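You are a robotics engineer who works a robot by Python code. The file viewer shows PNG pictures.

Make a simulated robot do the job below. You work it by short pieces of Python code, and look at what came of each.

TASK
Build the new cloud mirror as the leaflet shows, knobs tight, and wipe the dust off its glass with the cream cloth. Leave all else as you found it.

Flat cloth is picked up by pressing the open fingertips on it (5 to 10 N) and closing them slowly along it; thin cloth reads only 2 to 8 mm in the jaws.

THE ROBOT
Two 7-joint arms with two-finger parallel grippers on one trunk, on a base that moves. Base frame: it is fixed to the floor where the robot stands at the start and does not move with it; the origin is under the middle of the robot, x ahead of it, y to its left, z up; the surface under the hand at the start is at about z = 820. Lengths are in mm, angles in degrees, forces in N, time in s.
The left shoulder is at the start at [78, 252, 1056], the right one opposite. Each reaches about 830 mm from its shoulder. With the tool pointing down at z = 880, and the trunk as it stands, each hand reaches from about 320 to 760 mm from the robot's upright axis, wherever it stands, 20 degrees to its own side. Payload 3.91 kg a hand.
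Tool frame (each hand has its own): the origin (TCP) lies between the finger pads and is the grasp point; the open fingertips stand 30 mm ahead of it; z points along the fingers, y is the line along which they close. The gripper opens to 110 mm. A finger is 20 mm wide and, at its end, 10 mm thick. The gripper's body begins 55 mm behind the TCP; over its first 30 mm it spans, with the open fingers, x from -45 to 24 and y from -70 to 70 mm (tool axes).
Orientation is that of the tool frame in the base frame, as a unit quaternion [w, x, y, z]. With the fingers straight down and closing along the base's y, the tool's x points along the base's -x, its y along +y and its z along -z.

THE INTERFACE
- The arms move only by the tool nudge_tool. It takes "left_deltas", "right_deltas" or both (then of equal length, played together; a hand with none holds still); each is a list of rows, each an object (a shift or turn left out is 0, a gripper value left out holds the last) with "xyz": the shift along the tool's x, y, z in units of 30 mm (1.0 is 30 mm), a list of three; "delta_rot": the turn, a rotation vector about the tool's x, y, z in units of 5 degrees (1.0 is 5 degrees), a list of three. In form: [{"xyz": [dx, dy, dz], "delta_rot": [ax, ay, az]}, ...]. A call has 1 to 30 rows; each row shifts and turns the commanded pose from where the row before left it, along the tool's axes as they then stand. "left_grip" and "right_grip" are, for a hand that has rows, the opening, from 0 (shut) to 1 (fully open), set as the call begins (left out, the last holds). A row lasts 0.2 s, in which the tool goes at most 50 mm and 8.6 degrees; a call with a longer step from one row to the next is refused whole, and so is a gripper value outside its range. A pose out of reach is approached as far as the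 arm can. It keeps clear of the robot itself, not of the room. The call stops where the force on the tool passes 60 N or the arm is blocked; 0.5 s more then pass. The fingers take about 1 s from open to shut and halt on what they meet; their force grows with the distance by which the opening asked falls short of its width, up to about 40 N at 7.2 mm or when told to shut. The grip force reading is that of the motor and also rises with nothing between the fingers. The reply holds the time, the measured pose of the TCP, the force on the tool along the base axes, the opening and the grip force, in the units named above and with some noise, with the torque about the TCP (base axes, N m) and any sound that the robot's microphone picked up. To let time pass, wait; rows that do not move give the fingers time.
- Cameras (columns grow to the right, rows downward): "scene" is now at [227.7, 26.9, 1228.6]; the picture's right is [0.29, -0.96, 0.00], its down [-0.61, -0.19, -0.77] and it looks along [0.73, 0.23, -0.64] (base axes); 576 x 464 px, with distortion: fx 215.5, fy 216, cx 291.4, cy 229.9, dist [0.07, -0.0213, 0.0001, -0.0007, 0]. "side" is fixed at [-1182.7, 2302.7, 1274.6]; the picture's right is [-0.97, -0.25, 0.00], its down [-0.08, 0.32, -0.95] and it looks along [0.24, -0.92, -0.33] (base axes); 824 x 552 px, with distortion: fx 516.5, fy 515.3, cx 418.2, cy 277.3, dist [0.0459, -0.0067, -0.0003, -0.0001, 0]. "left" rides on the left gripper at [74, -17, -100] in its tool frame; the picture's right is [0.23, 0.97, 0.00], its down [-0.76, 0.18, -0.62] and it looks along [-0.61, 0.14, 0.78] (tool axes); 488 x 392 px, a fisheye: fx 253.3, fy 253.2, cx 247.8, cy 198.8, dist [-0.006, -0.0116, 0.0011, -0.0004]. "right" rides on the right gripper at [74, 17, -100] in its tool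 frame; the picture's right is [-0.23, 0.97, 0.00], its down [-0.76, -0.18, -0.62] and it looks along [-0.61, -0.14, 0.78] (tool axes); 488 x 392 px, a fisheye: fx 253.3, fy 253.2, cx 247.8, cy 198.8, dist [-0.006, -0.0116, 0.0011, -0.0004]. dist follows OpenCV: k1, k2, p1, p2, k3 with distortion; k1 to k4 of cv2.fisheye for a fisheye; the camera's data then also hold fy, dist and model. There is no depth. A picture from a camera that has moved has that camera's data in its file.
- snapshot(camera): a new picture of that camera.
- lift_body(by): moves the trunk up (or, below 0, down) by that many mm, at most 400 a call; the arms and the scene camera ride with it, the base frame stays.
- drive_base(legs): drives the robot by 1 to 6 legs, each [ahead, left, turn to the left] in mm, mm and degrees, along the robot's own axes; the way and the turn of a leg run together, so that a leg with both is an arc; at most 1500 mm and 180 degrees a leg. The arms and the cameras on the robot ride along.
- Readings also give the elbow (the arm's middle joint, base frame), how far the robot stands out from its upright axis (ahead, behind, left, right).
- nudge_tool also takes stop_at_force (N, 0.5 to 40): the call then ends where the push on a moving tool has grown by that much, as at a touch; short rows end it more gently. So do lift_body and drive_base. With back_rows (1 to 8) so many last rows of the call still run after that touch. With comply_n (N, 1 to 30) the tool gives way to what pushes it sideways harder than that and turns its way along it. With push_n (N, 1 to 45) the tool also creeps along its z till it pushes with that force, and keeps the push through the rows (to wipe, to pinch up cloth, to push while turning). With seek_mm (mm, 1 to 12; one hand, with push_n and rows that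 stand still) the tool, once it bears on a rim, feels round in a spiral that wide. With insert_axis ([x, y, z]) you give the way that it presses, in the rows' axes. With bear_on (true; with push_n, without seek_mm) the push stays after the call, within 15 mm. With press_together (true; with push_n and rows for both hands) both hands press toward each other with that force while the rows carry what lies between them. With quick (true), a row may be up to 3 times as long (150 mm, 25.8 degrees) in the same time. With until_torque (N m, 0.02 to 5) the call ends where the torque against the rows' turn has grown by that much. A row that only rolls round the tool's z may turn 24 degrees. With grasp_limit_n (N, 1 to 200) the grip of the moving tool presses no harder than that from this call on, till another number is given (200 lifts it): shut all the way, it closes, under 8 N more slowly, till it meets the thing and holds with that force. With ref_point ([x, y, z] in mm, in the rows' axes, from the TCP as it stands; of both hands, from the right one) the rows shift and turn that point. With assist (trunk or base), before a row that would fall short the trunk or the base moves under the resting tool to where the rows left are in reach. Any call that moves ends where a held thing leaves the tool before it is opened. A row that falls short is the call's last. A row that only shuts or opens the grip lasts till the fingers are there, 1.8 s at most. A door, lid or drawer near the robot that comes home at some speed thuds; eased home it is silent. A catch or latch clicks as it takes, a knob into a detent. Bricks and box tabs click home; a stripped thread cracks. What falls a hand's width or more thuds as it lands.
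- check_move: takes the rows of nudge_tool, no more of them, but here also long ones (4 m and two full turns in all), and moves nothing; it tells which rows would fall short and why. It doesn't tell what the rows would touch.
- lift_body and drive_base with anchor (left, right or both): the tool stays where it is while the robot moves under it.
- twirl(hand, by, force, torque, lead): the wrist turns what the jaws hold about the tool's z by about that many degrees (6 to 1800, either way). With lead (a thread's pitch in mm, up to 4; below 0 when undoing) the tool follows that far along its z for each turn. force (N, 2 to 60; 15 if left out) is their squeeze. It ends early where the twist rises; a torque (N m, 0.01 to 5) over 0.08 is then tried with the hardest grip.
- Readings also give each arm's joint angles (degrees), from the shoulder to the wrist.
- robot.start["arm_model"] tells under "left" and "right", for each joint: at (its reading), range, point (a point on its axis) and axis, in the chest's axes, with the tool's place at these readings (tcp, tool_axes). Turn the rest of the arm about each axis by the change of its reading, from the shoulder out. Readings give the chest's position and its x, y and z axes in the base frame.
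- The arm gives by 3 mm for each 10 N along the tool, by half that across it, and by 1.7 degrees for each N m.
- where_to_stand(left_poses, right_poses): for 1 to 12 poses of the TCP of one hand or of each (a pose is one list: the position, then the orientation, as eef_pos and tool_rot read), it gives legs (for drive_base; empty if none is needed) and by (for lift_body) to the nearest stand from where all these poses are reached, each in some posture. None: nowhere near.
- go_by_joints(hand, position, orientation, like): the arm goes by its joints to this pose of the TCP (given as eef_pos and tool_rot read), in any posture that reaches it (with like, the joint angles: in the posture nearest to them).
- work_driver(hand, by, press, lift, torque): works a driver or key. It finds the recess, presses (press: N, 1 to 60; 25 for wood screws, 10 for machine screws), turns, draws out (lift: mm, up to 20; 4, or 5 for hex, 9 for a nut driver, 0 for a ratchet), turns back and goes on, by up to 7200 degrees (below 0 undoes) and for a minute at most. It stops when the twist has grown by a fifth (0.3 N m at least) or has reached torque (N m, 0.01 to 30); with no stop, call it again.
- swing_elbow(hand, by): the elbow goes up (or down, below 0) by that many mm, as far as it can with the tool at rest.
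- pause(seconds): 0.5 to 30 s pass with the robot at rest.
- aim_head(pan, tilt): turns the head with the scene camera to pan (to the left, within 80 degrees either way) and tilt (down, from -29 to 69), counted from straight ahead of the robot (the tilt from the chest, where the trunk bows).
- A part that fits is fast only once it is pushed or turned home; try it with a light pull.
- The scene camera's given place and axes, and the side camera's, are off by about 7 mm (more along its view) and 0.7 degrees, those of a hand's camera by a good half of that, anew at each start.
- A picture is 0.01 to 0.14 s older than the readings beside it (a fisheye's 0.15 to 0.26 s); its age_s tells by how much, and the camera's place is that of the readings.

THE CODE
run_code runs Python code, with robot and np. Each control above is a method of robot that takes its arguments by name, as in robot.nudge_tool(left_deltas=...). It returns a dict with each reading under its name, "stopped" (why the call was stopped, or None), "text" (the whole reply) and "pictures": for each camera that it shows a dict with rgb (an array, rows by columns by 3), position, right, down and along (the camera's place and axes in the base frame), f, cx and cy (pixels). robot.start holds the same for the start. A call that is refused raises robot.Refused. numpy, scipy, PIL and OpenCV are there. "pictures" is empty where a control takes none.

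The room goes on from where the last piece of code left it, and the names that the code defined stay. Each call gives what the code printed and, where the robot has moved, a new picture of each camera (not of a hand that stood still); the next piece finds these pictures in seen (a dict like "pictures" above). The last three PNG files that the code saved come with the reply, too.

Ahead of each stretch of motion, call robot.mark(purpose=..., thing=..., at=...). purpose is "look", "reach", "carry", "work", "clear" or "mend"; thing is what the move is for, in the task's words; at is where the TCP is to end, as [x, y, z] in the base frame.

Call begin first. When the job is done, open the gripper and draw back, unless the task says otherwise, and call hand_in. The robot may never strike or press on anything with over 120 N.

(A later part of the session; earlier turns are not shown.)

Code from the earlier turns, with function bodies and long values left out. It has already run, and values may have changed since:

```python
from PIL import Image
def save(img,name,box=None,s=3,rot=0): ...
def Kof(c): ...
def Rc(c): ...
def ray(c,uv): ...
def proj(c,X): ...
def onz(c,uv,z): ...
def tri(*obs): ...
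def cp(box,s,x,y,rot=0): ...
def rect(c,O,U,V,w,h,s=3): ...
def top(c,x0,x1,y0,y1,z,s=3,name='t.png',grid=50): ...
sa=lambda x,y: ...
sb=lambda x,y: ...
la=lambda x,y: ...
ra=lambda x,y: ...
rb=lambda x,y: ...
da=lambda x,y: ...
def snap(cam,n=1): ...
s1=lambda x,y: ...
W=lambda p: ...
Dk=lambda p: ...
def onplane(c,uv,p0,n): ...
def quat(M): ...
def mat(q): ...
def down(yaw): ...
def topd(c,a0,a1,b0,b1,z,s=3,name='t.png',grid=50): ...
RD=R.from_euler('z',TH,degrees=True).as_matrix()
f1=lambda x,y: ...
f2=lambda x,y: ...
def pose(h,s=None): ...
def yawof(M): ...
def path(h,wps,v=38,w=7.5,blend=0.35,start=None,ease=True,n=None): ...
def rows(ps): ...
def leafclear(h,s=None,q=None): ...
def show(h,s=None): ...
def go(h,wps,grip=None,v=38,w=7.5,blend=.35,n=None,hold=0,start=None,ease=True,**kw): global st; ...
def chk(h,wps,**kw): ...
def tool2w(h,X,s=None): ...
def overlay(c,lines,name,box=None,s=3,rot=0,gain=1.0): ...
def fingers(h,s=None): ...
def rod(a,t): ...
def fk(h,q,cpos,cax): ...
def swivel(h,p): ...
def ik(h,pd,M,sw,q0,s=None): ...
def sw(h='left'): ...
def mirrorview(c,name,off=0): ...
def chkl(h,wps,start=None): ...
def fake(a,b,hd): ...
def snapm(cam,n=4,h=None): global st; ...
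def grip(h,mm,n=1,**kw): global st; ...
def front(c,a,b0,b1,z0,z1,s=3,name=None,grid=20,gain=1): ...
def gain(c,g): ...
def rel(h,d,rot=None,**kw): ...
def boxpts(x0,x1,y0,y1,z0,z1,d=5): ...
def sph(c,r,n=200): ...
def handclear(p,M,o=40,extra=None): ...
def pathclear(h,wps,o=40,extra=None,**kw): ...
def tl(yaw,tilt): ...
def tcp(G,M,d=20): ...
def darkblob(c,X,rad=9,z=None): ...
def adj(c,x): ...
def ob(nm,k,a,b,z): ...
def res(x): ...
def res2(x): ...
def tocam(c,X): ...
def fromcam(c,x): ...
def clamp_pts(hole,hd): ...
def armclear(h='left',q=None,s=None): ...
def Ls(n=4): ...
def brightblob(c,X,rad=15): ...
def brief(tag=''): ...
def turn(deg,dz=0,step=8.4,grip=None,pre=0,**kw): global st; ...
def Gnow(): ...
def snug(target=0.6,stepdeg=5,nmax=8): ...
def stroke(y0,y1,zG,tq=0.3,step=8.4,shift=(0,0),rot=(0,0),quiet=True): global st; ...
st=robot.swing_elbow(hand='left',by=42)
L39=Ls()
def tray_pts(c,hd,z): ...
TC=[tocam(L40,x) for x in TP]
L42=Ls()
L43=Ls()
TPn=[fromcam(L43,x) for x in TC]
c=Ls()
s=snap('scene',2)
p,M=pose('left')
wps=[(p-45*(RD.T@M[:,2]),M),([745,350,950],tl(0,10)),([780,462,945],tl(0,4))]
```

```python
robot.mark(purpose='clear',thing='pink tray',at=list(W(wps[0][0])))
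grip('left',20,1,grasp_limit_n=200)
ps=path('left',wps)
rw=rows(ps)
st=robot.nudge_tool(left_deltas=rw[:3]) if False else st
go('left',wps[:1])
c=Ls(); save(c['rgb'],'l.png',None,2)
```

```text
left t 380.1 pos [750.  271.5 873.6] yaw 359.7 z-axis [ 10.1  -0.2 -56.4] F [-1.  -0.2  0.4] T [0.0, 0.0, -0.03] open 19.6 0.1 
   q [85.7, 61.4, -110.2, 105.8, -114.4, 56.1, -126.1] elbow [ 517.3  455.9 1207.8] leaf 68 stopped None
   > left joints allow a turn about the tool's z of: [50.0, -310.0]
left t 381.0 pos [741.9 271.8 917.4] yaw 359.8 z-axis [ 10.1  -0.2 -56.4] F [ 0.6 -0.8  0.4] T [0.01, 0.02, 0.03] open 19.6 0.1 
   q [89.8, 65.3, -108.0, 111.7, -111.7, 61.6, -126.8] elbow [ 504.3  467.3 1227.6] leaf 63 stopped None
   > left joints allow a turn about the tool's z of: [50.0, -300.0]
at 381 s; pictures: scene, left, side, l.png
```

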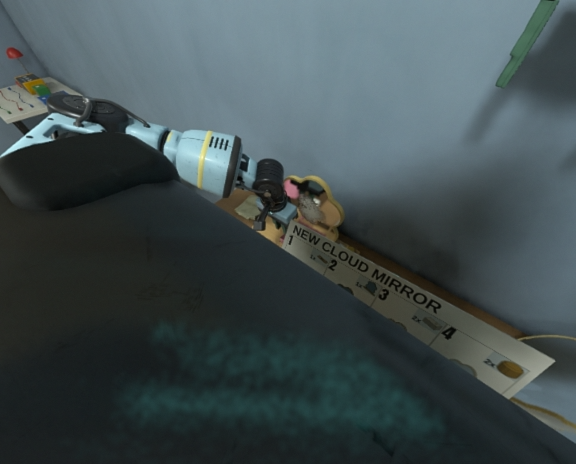

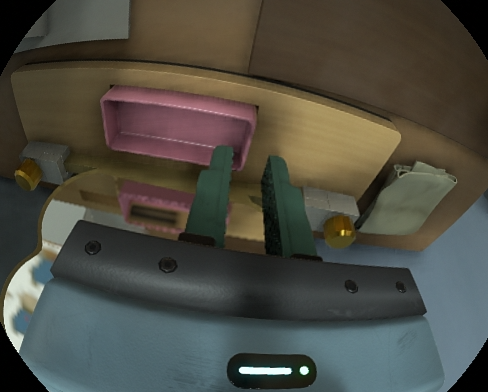

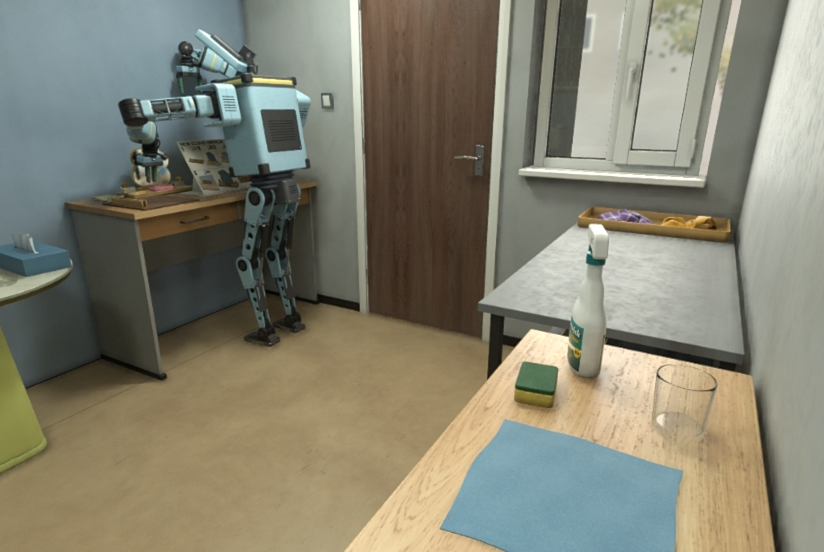

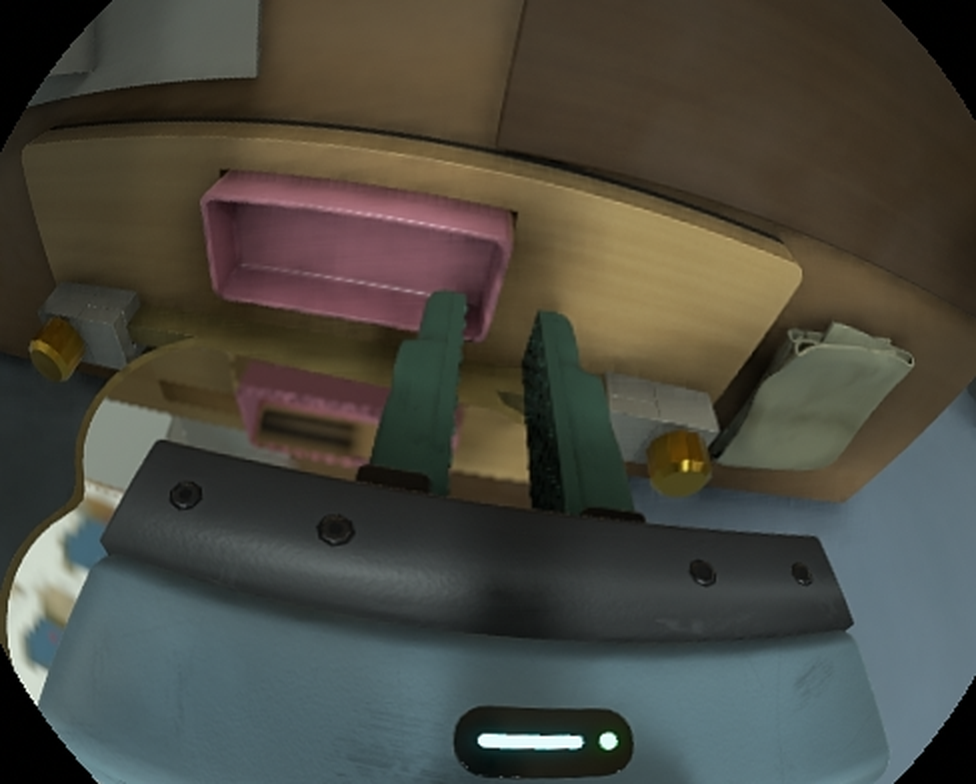

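```python
cA=c
wps=[([748,350,948],tl(0,8)),([790,464,935],tl(0,2))]
pathclear('left',wps,o=90)
robot.mark(purpose='reach',thing='cream cloth',at=list(W([797,466,855])))
go('left',wps,grip=90)
c=Ls(); cB=c; save(gain(c,1.4)['rgb'],'l.png',None,2)
topd(gain(c,1.4),720,900,380,560,832,4,'t.png',20);
```

```text
rows 7 
 mirror [32, 31, 27, 25, 29, 37, 64, 79] 
 leaflet 56 wall 63 lowest 885
left t 382.8 pos [790.2 462.6 935.7] yaw 359.6 z-axis [  2.   -0.2 -57.3] F [ 0.1 -0.4 -0.3] T [0.0, -0.01, 0.0] open 89.6 0.1 
   q [92.3, 67.4, -105.9, 75.7, -87.0, 67.1, -172.2] elbow [ 495.1  476.6 1236.9] leaf 244 stopped None
   > left joints allow a turn about the tool's z of: [0.0, -340.0]
at 383 s; pictures: scene, left, side, l.png, t.png
```

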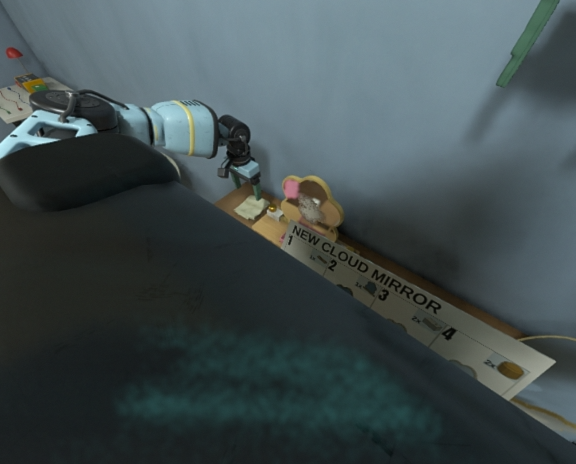

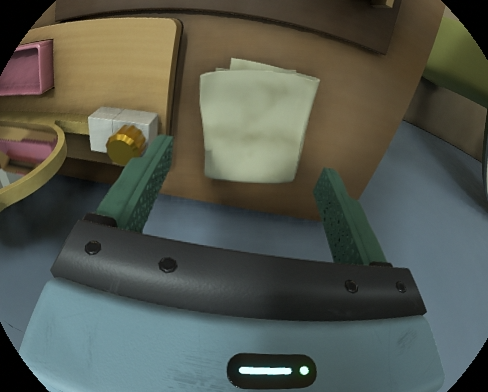

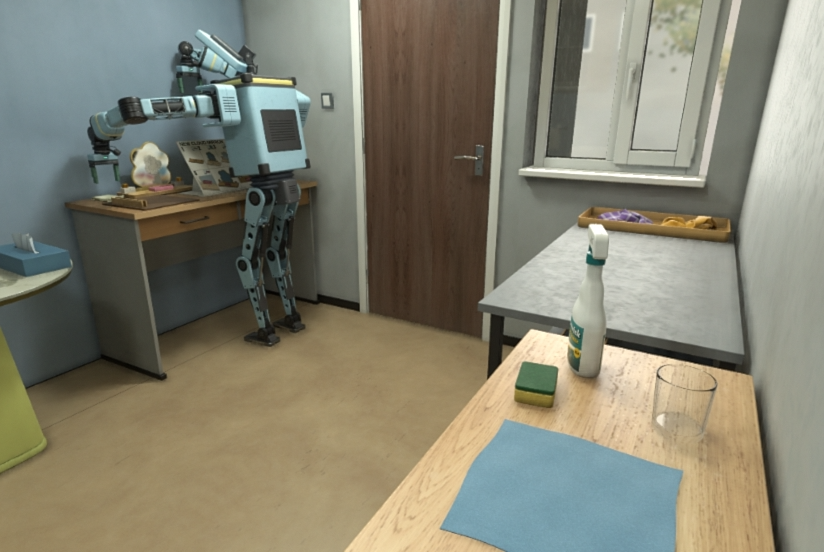

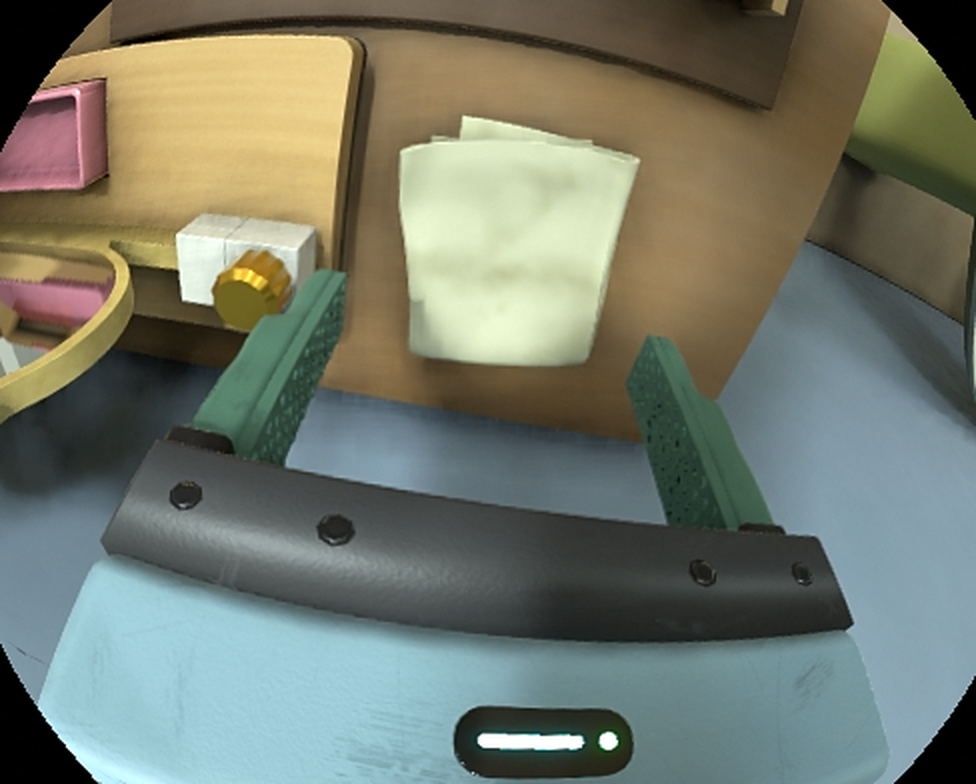

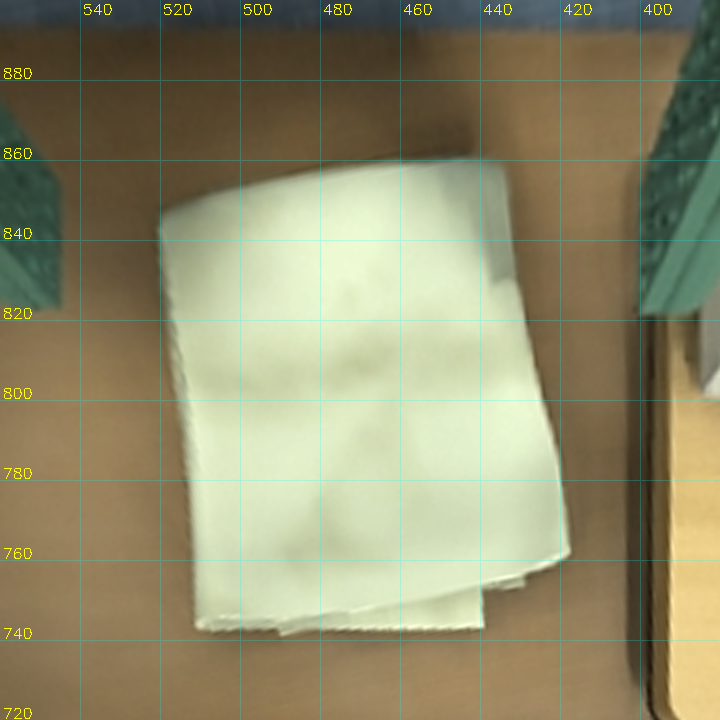

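```python
save(gain(cA,1.6)['rgb'],'a.png',(350,150,470,250),8)
save(gain(cB,1.1)['rgb'],'b.png',(190,50,330,190),7)
sd=snap('side',6); sc=snap('scene',6); sd0=sd; sc0=sc
A=Image.fromarray(sd['rgb']).crop((80,130,200,220)).resize((960,720),Image.LANCZOS)
B=Image.fromarray(sc['rgb']).crop((225,160,355,250)).resize((1040,720),Image.LANCZOS)
Image.fromarray(np.hstack([np.array(A),np.array(B)])).save('c.png')
```

```text
at 383 s; pictures: a.png, b.png, c.png
```

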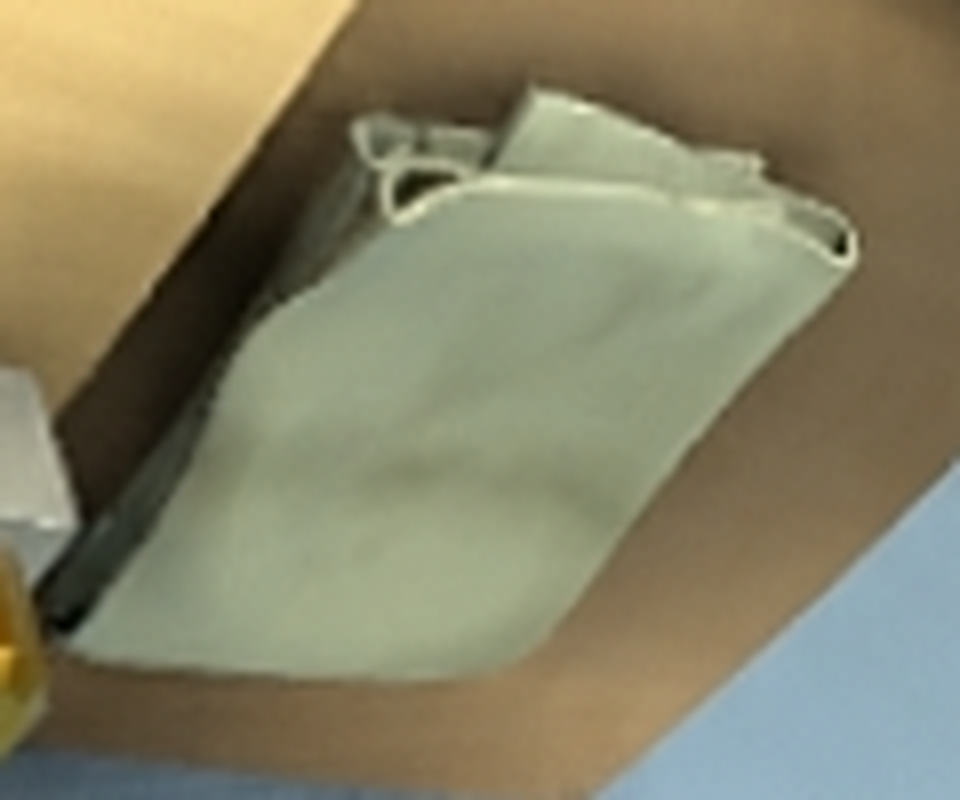

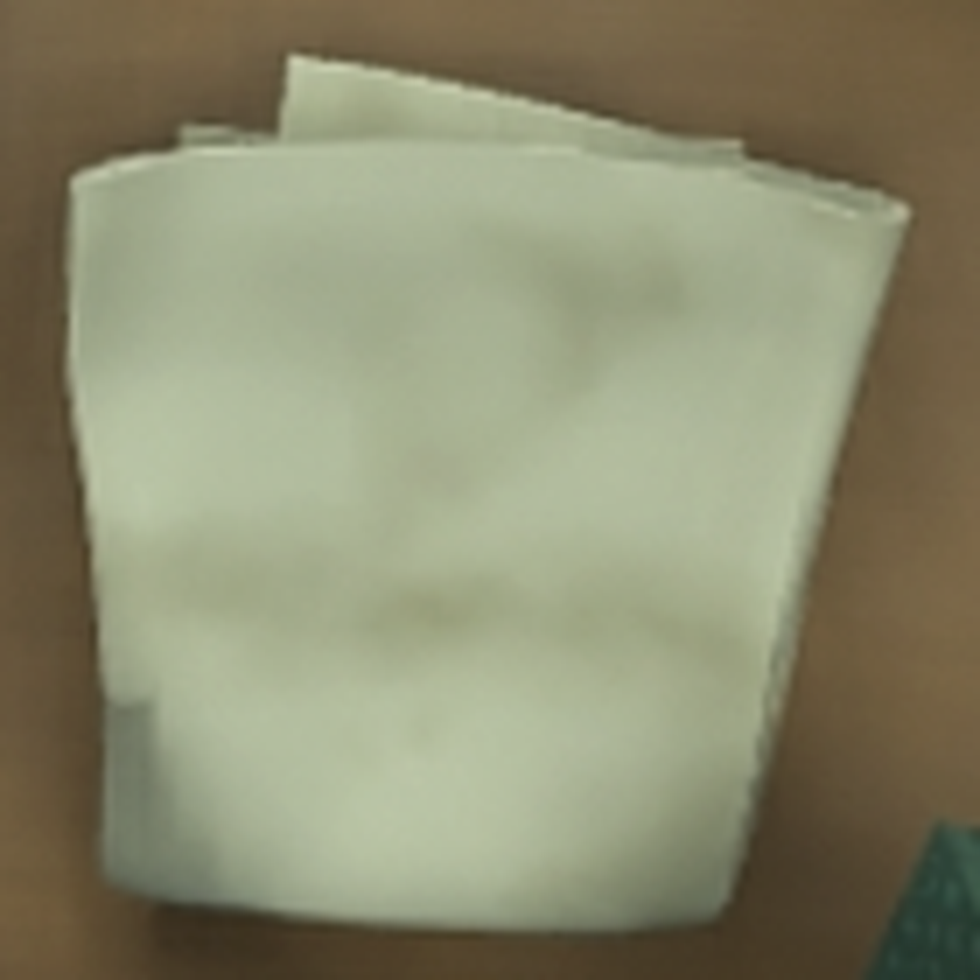

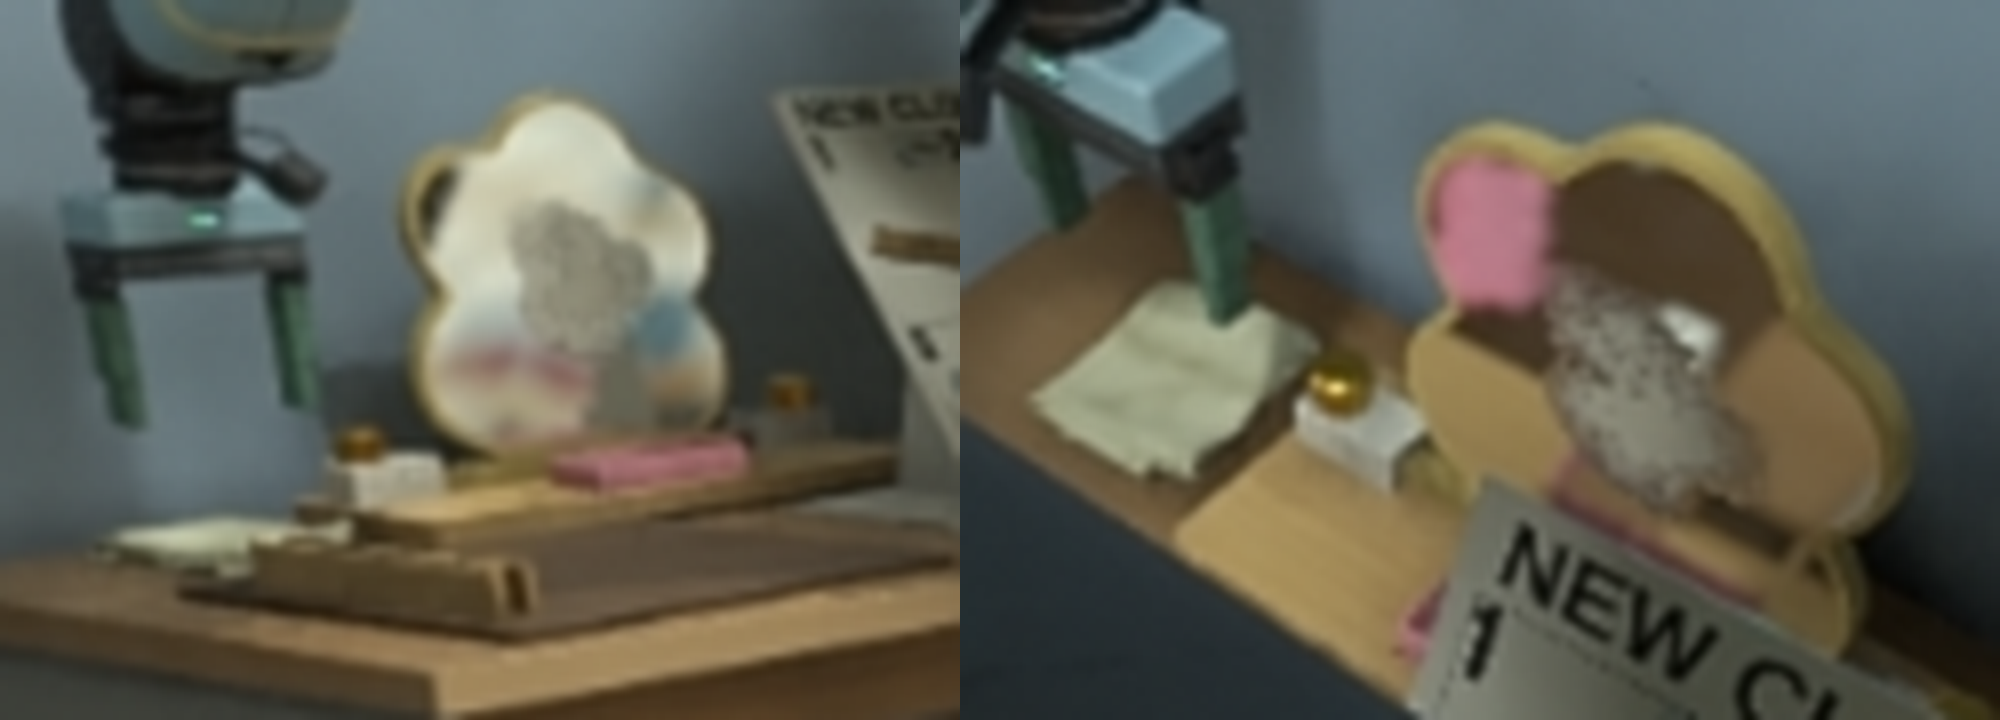

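```python
fa=lambda u,v:(350+u/8-.5,150+v/8-.5); fb=lambda u,v:(190+u/7-.5,50+v/7-.5)
for nm,ua,ub in [('flap corner',(535,88),(290,55)),('low layer corner',(762,158),(742,142)),('left fold top',(848,262),(900,222)),('right fold top',(395,220),(72,182)),('low right',(355,122),(182,128)),('back right',(72,645),(105,880)),('back left',(525,660),(725,912))]:
    X,e=tri((cA,fa(*ua)),(cB,fb(*ub)));print(nm,Dk(X).round(1),e)
a=front(sc,807,90,350,840,1100,3.5,gain=1.5);b=front(sd,807,90,350,840,1100,3.5)
Image.fromarray(np.hstack([a,b])).save('c.png')
```

```text
flap corner [742.4 439.3 829.9] [1.1, 1.1]
low layer corner [741.1 491.5 825.6] [1.1, 1.1]
left fold top [743.7 508.7 837.7] [0.4, 0.4]
right fold top [758.4 419.5 843.4] [0.8, 0.8]
low right [758.5 426.9 819.9] [2.3, 2.3]
back right [856.7 434.5 834.4] [0.3, 0.3]
back left [837.2 517.6 840.6] [1.6, 1.6]
at 383 s; pictures: c.png
```

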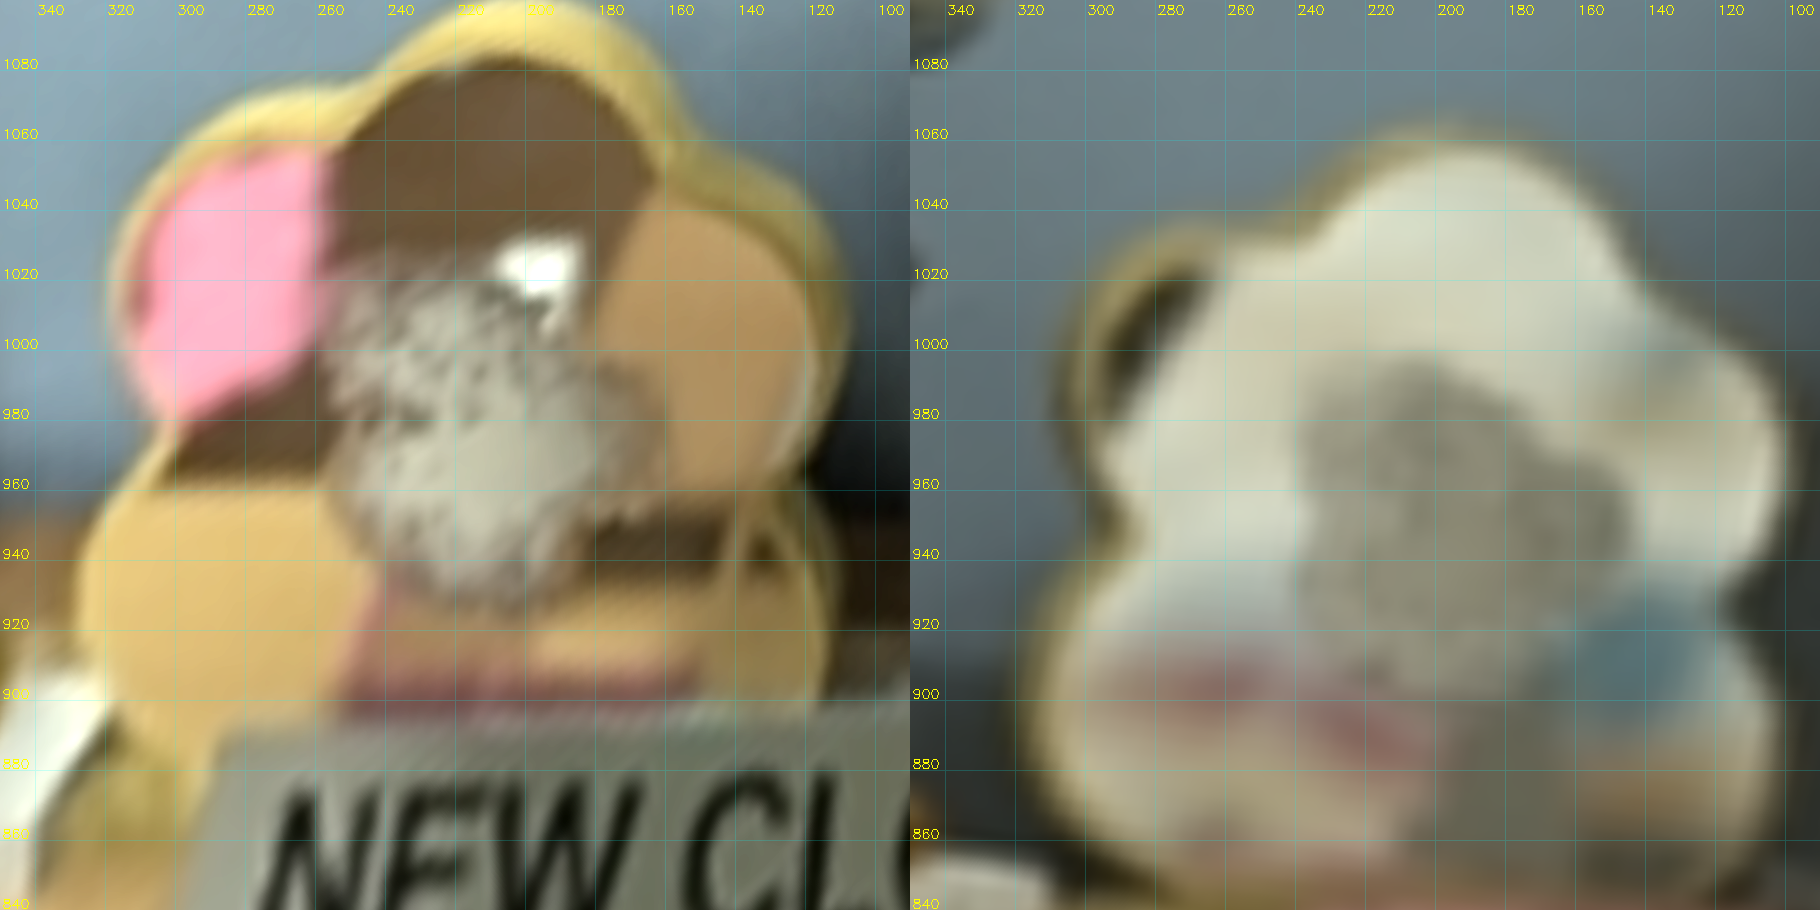

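```python
print([j['range'] for j in robot.start['arm_model']['left']['joints']] if 'joints' in robot.start['arm_model']['left'] else robot.start['arm_model']['left'])
def MW(psi,phi):
    n=np.array([1.,0,0]);u=np.array([0,np.sin(np.radians(psi)),np.cos(np.radians(psi))]);f=np.radians(phi)
    z=n*np.cos(f)-u*np.sin(f);x=u*np.cos(f)+n*np.sin(f);return RD@np.column_stack([x,np.cross(z,x),z])
for phi in (20,30,40):
  for psi in (30,45,60,75,90,105):
    M=MW(psi,phi);C=np.array([handclear(tcp([797,b,z],M,30),M,88) for b in (180,245) for z in (935,985)])
    print(phi,psi,C.min(0).round())
```

```text
{'at': [15.11, 122.09, 47.69, 115.52, -50.72, 97.94, -133.34], 'range': [[-66.0, 170.0], [-23.0, 147.0], [-147.0, 147.0], [2.0, 144.0], [-164.0, 164.0], [-115.0, 115.0], [-172.0, 172.0]], 'point': [[20.0, 182.0, 0.0], [20.0, 252.0, 0.0], [6.2, 336.6, 51.2], [-11.5, 522.2, 194.1], [40.1, 469.3, 265.6], [144.3, 319.0, 366.5], [173.9, 319.0, 320.2]], 'axis': [[0.0, -1.0, 0.0], [0.9654, 0.0, 0.2607], [0.1385, -0.8472, -0.5129], [0.8626, 0.3576, -0.3578], [-0.4988, 0.7195, -0.4832], [0.6117, 0.6872, 0.3919], [-0.5393, -0.0002, 0.8421]], 'slides': [False, False, False, False, False, False, False], 'tcp': [246.7, 319.0, 206.5], 'tool_axes': [[-0.8421, -0.0013, -0.5393], [-0.0012, 1.0, -0.0005], [0.5393, 0.0002, -0.8421]]}
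20 30 [  7.   2. 105. 898.]
20 45 [  7.  10. 105. 887.]
20 60 [  7.  15. 105. 880.]
20 75 [  7.  25. 105. 877.]
20 90 [  7.  31. 105. 873.]
20 105 [  7.  28. 105. 857.]
30 30 [  5.  11. 103. 898.]
30 45 [  5.  15. 103. 888.]
30 60 [  5.  27. 103. 880.]
30 75 [  5.  45. 103. 877.]
30 90 [  5.  54. 103. 873.]
30 105 [  5.  60. 103. 849.]
40 30 [  4.  17. 102. 899.]
40 45 [  4.  24. 102. 889.]
40 60 [  4.  45. 102. 881.]
40 75 [  4.  64. 102. 877.]
40 90 [  4.  76. 102. 873.]
40 105 [  4.  83. 102. 841.]
at 383 s; pictures: none, as the robot has not moved
```

```python
np.set_printoptions(suppress=True,linewidth=160)
q0=np.array(st['left_joint angles']);print(sw())
for phi in (25,35):
  for s_ in (sw()-30,sw()-15,sw()):
    M=tl(8,phi);print('pick',phi,s_,[np.round(x) for x in ik('left',tcp([802,470,830],M,30),M,s_,q0)])
for phi in (30,):
  for psi in (60,75,90):
    M=MW(psi,phi)
    for s_ in (sw()-45,sw()-20,sw()):
      for g in (q0,np.r_[q0[:4],q0[4]+180,-q0[5],q0[6]+180],np.r_[q0[:4],-90,-60,-170],np.r_[q0[:4],90,60,0]):
        q,ok,m=ik('left',tcp([797,212,957],M,30),M,s_,g)
        if ok and m>-10: print(phi,psi,s_,q.round(),round(m),armclear('left',q))
```

```text
74
pick 25 44 [array([ 108.,   64., -150.,   84., -103.,   18., -137.]), np.float16(1.0), np.float64(-3.0)]
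pick 25 59 [array([  91.,   71., -123.,   84., -107.,   28., -143.]), np.float16(1.0), np.float64(24.0)]
pick 25 74 [array([  61.,   73.,  -83.,   84., -113.,   38., -150.]), np.float16(1.0), np.float64(22.0)]
pick 35 44 [array([ 106.,   67., -150.,   89., -154.,   15.,  -89.]), np.float16(1.0), np.float64(-3.0)]
pick 35 59 [array([  84.,   74., -119.,   89., -136.,   21., -119.]), np.float16(1.0), np.float64(28.0)]
pick 35 74 [array([  46.,   75.,  -70.,   89., -131.,   29., -136.]), np.float16(1.0), np.float64(33.0)]
30 60 54 [ 100.   68. -143.  118.  117.   42. -154.] 4 (162, 111)
30 60 54 [ 100.   68. -143.  118.  -63.  -42.   26.] 4 (162, 111)
30 60 54 [ 100.   68. -143.  118.  -63.  -42.   26.] 4 (162, 111)
30 60 54 [ 100.   68. -143.  118.  117.   42. -154.] 4 (162, 111)
30 60 74 [  51.   75.  -85.  118.  120.   27. -169.] 3 (171, 114)
30 60 74 [ 51.  75. -85. 118. -61. -26.  11.] 26 (171, 114)
30 60 74 [ 51.  75. -85. 118. -61. -26.  11.] 26 (171, 114)
30 60 74 [  51.   75.  -85.  118.  120.   27. -169.] 3 (171, 114)
30 75 54 [  90.   68. -136.  113.  103.   46. -132.] 11 (162, 118)
30 75 54 [  90.   68. -136.  113.  -77.  -46.   48.] 11 (162, 118)
30 75 54 [  90.   68. -136.  113.  -77.  -46.   48.] 11 (162, 118)
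30 75 54 [  90.   68. -136.  113.  103.   46. -132.] 11 (162, 118)
30 75 74 [  42.   73.  -78.  113.   96.   29. -136.] 31 (171, 121)
30 75 74 [ 42.  73. -78. 113. -84. -29.  44.] 31 (171, 121)
30 75 74 [ 42.  73. -78. 113. -84. -29.  44.] 31 (171, 121)
30 75 74 [  42.   73.  -78.  113.   96.   29. -136.] 31 (171, 121)
30 90 54 [  81.   67. -129.  108.   94.   53. -113.] 18 (162, 119)
30 90 54 [  81.   67. -129.  108.  -86.  -53.   67.] 18 (162, 119)
30 90 54 [  81.   67. -129.  108.  -86.  -53.   67.] 18 (162, 119)
30 90 54 [  81.   67. -129.  108.   94.   53. -113.] 18 (162, 119)
30 90 74 [  38.   71.  -76.  108.   82.   37. -112.] 36 (172, 121)
30 90 74 [ 38.  71. -76. 108. -98. -36.  68.] 36 (172, 121)
30 90 74 [ 38.  71. -76. 108. -98. -36.  68.] 36 (172, 121)
30 90 74 [  38.   71.  -76.  108.   82.   37. -112.] 36 (172, 121)
at 383 s; pictures: none, as the robot has not moved
```

```python
MC=tl(8,30);PC=tcp([803,470,828.5],MC,30);print(PC)
pathclear('left',[(PC+[0,0,28],MC),(PC,MC)],o=104)
robot.mark(purpose='reach',thing='cream cloth',at=list(W(PC)))
go('left',[(PC+[0,0,26],MC)],grip=105)
c=Ls();cC=c;print(c['tcp'])
save(gain(c,1.3)['rgb'],'l.png',None,2)
topd(gain(c,1.3),720,900,380,560,836,4,'t.png',20);
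```

```text
[788.1 467.9 854.5]
rows 6 
 mirror [71, 72, 73, 75, 76, 77, 78] 
 leaflet 232 wall 63 lowest 823
left t 384.2 pos [789.2 467.7 879.2] yaw 7.7 z-axis [ 28.2   4.3 -49.7] F [-0.1 -0.7 -1.1] T [-0.01, -0.03, 0.0] open 104.8 0.0 
   q [81.1, 76.1, -107.5, 89.8, -118.5, 30.8, -138.4] elbow [ 442.3  492.5 1216.1] leaf 228 stopped None
   > left joints allow a turn about the tool's z of: [40.0, -320.0]
[788.4 469.4 879.3]
at 384 s; pictures: scene, left, side, l.png, t.png
```

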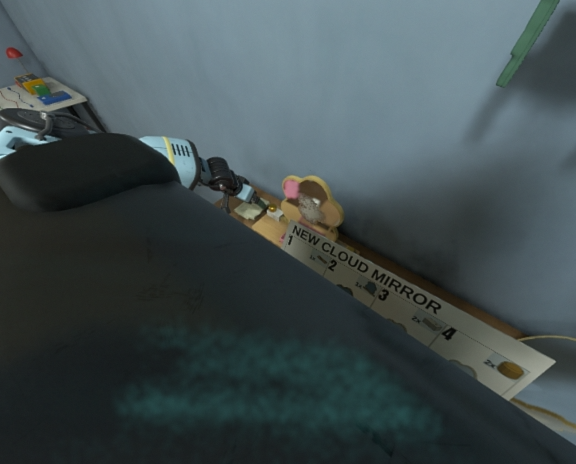

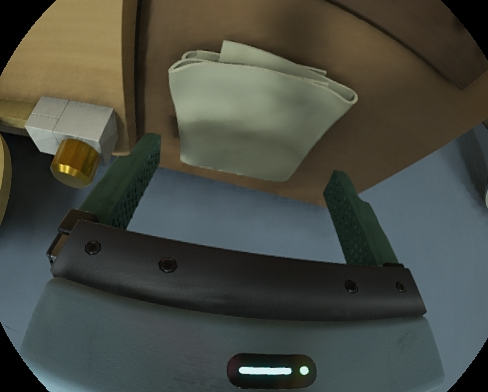

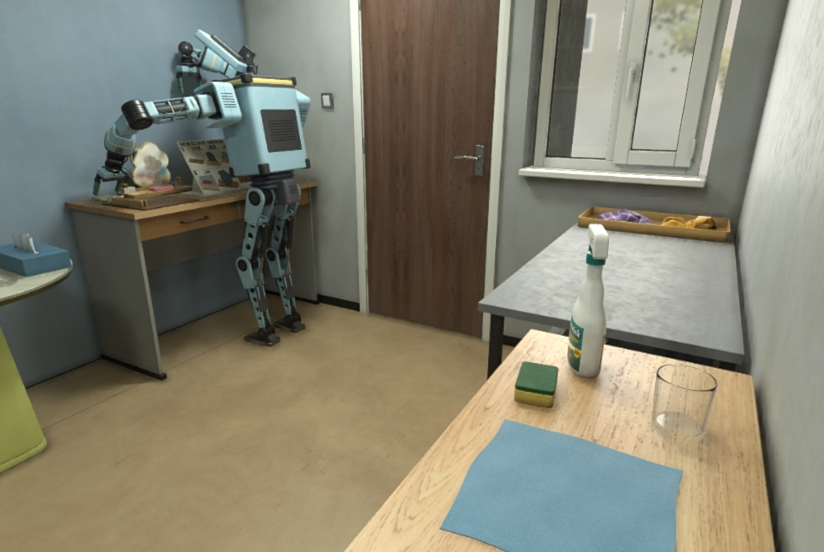

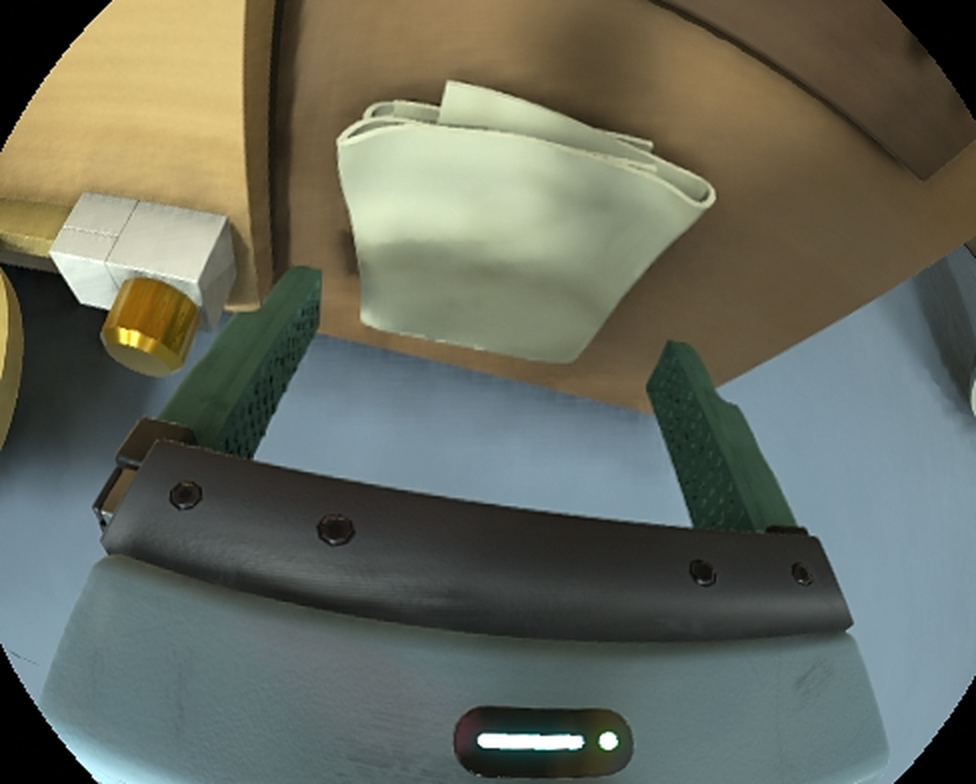

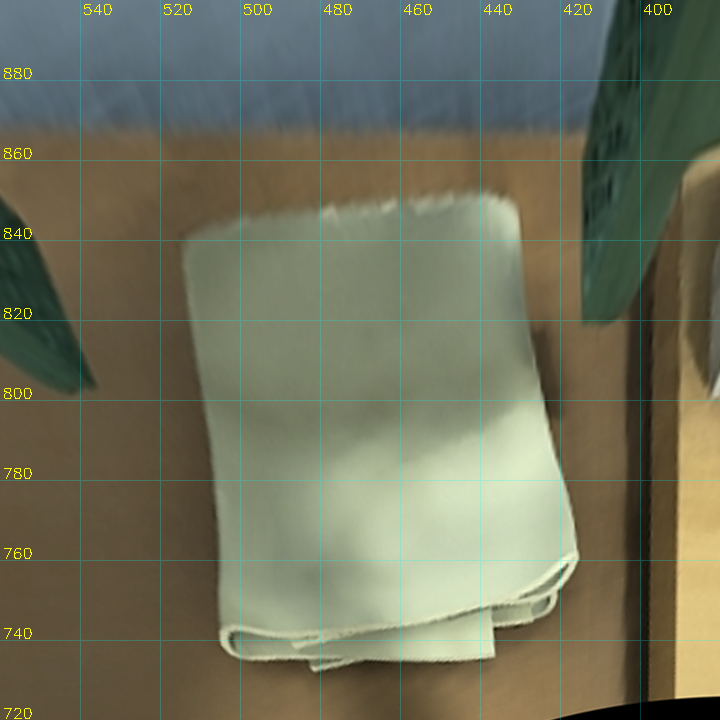

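```python
PC=PC+[-3,-2.5,0]
go('left',[(PC,MC)],stop_at_force=5)
if not st['stopped']:
    grip('left',60,2,grasp_limit_n=15)
c=Ls();cD=c;print(c['tcp'])
save(gain(c,1.3)['rgb'],'l.png',None,2)
```

```text
left t 385.6 pos [783.2 466.2 856. ] yaw 8.0 z-axis [ 28.5   3.8 -49.6] F [-0.7 -0.5  0.2] T [-0.03, -0.01, -0.01] open 104.8 0.0 
   q [77.7, 74.4, -107.8, 87.7, -121.3, 27.2, -135.1] elbow [ 448.7  494.1 1204.2] leaf 228 stopped None
   > left joints allow a turn about the tool's z of: [40.0, -320.0]
left t 389.9 pos [784.4 466.3 856.1] yaw 8.2 z-axis [ 28.1   3.9 -49.8] F [-0.6 -1.7  0.4] T [0.0, 0.04, -0.01] open 57.8 0.7 
   q [78.0, 74.4, -107.9, 87.6, -120.1, 27.6, -136.1] elbow [ 448.7  494.1 1204.2] leaf 228 stopped None
   > left joints allow a turn about the tool's z of: [40.0, -320.0]
[784.5 466.8 856.8]
at 390 s; pictures: scene, left, side, l.png
```

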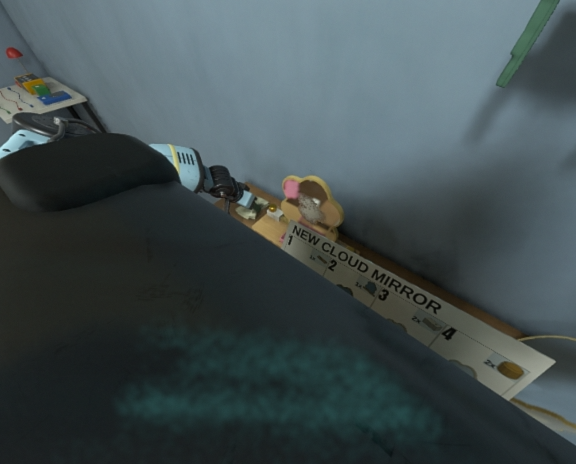

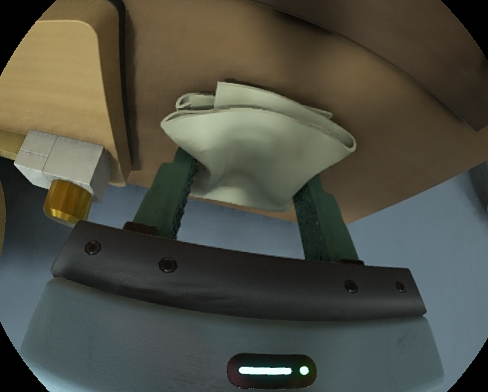

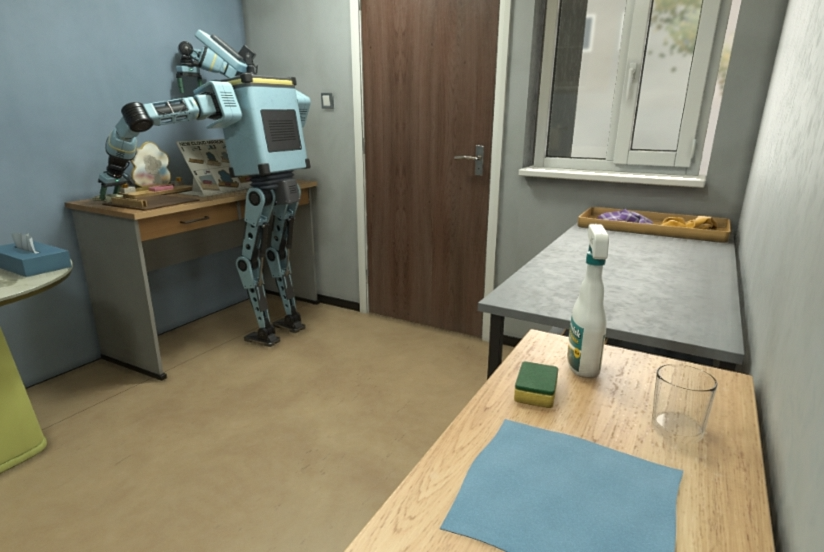

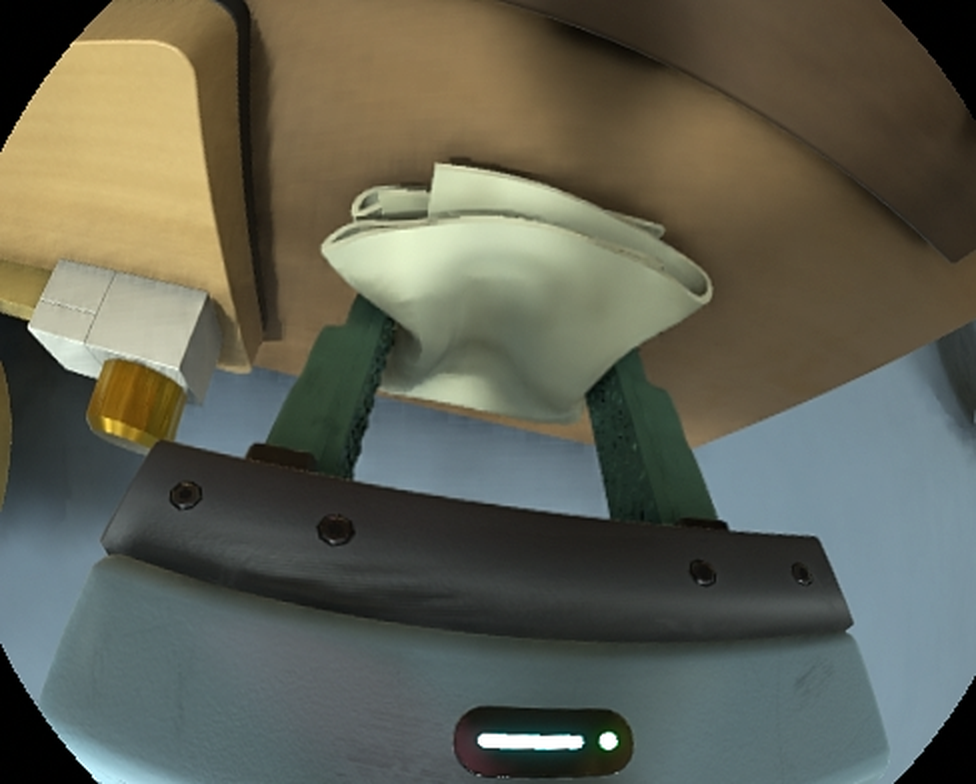

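```python
grip('left',0,2,grasp_limit_n=35)
print(st['text'])
c=Ls();cE=c;print(c['tcp'])
save(gain(c,1.3)['rgb'],'l.png',None,2)
```

```text
left t 391.9 pos [783.9 466.2 856.6] yaw 8.2 z-axis [ 28.4   4.  -49.6] F [ 1.2 -0.4  3.1] T [-0.03, 0.0, -0.03] open 12.5 32.5 
   q [77.8, 74.5, -107.7, 87.8, -120.9, 27.4, -135.5] elbow [ 448.8  492.9 1208.3] leaf 228 stopped None
   > left joints allow a turn about the tool's z of: [40.0, -320.0]
time: 391.9
left_eef_pos: [873.4, 262.7, 856.6]
left_tool_rot: [0.259, 0.049, 0.965, -0.014]
left_force: [1.1, -0.7, 3.1]
left_mean force: [-0.06, 0.39, 2.02]
left_torque: [-0.03, 0.01, -0.03]
left_opening: 12.5
left_grasp_force: 32.5
left_joint angles: [77.8, 74.5, -107.7, 87.8, -120.9, 27.4, -135.5]
left_elbow: [554.7, 369.7, 1208.3]
right_eef_pos: [768.2, -285.8, 1347.3]
right_tool_rot: [0.003, 0.122, 0.992, 0.0]
right_force: [0.2, -0.1, 0.0]
right_mean force: [-0.22, 0.09, 0.02]
right_torque: [0.02, 0.0, -0.02]
right_opening: 110.1
right_grasp_force: 0.0
right_joint angles: [122.0, 1.7, -76.0, 53.6, -78.1, 115.3, -122.5]
right_elbow: [552.6, -452.1, 1400.8]
left joints allow a turn about the tool's z of: [40.0, -320.0]
trunk travel left (down, up): [-511.0, 3.0]
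robot x, y, heading: [305.5, -151.5, -14.2]
stands out: [531.0, 280.0, 632.0, 314.0]
chest position: [292.6, -149.3, 1259.6]
chest axes: [[0.9606, -0.2416, -0.1375], [0.2439, 0.9698, 0.0002], [0.1333, -0.0337, 0.9905]]
head pan, tilt: [37.9, 50.1]
[783.2 466.9 857.8]
at 392 s; pictures: scene, left, side, l.png
```

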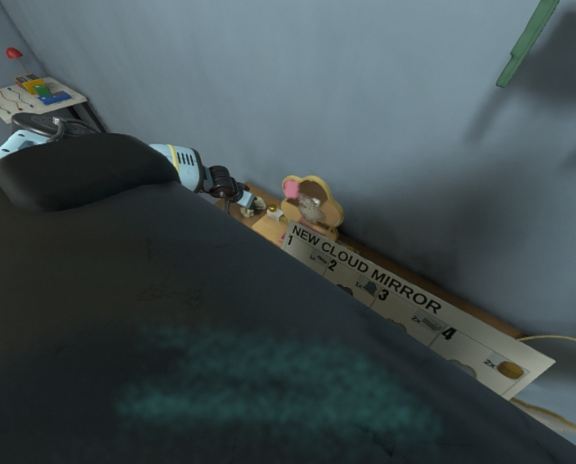

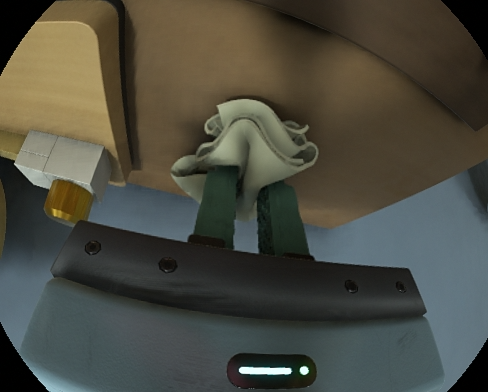

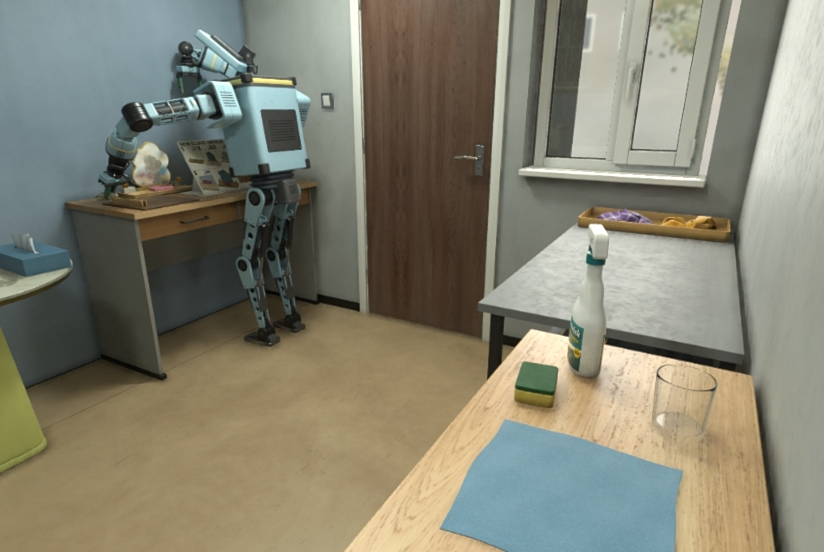

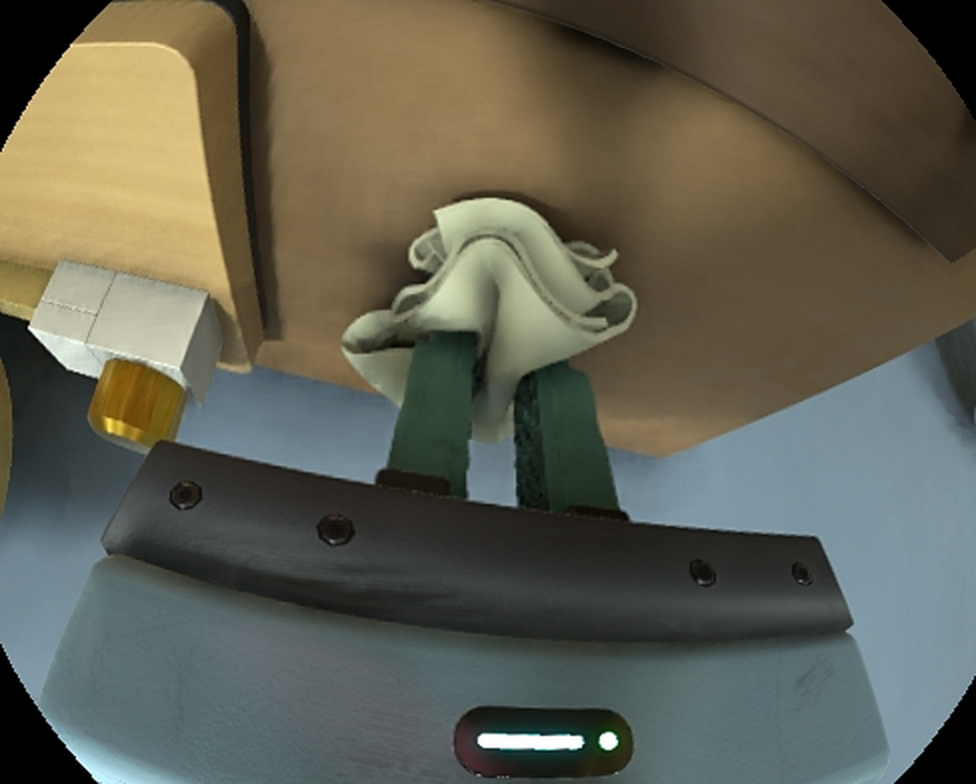

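```python
robot.mark(purpose='carry',thing='cream cloth',at=list(W([745,235,980])))
go('left',[(PC+[0,0,50],MC),([750,455,965],tl(8,35))])
c=Ls();cF=c
save(gain(c,1.3)['rgb'],'l.png',None,2)
def both(bs=(80,130,200,220),bc=(225,160,355,250),n=4):
    global sd,sc
    sd=snap('side',n); sc=snap('scene',n)
    A=Image.fromarray(sd['rgb']).crop(bs);A=A.resize((int(A.width*720/A.height),720),Image.LANCZOS)
    B=Image.fromarray(gain(sc,1.4)['rgb']).crop(bc);B=B.resize((int(B.width*720/B.height),720),Image.LANCZOS)
    Image.fromarray(np.hstack([np.array(A),np.array(B)])).save('c.png')
both()
cr=snap('right',3);save(gain(cr,1.4)['rgb'],'r.png',None,2)
```

```text
left t 393.4 pos [750.5 455.6 964.4] yaw 8.1 z-axis [ 32.    4.6 -47.3] F [ 0.7 -0.   1. ] T [-0.06, 0.03, 0.0] open 12.3 31.8 
   q [84.5, 89.8, -100.8, 108.5, -123.8, 38.9, -135.3] elbow [ 369.3  511.  1243.6] leaf 221 stopped None
   > left joints allow a turn about the tool's z of: [30.0, -300.0]
at 393 s; pictures: scene, left, side, l.png, c.png, r.png
```

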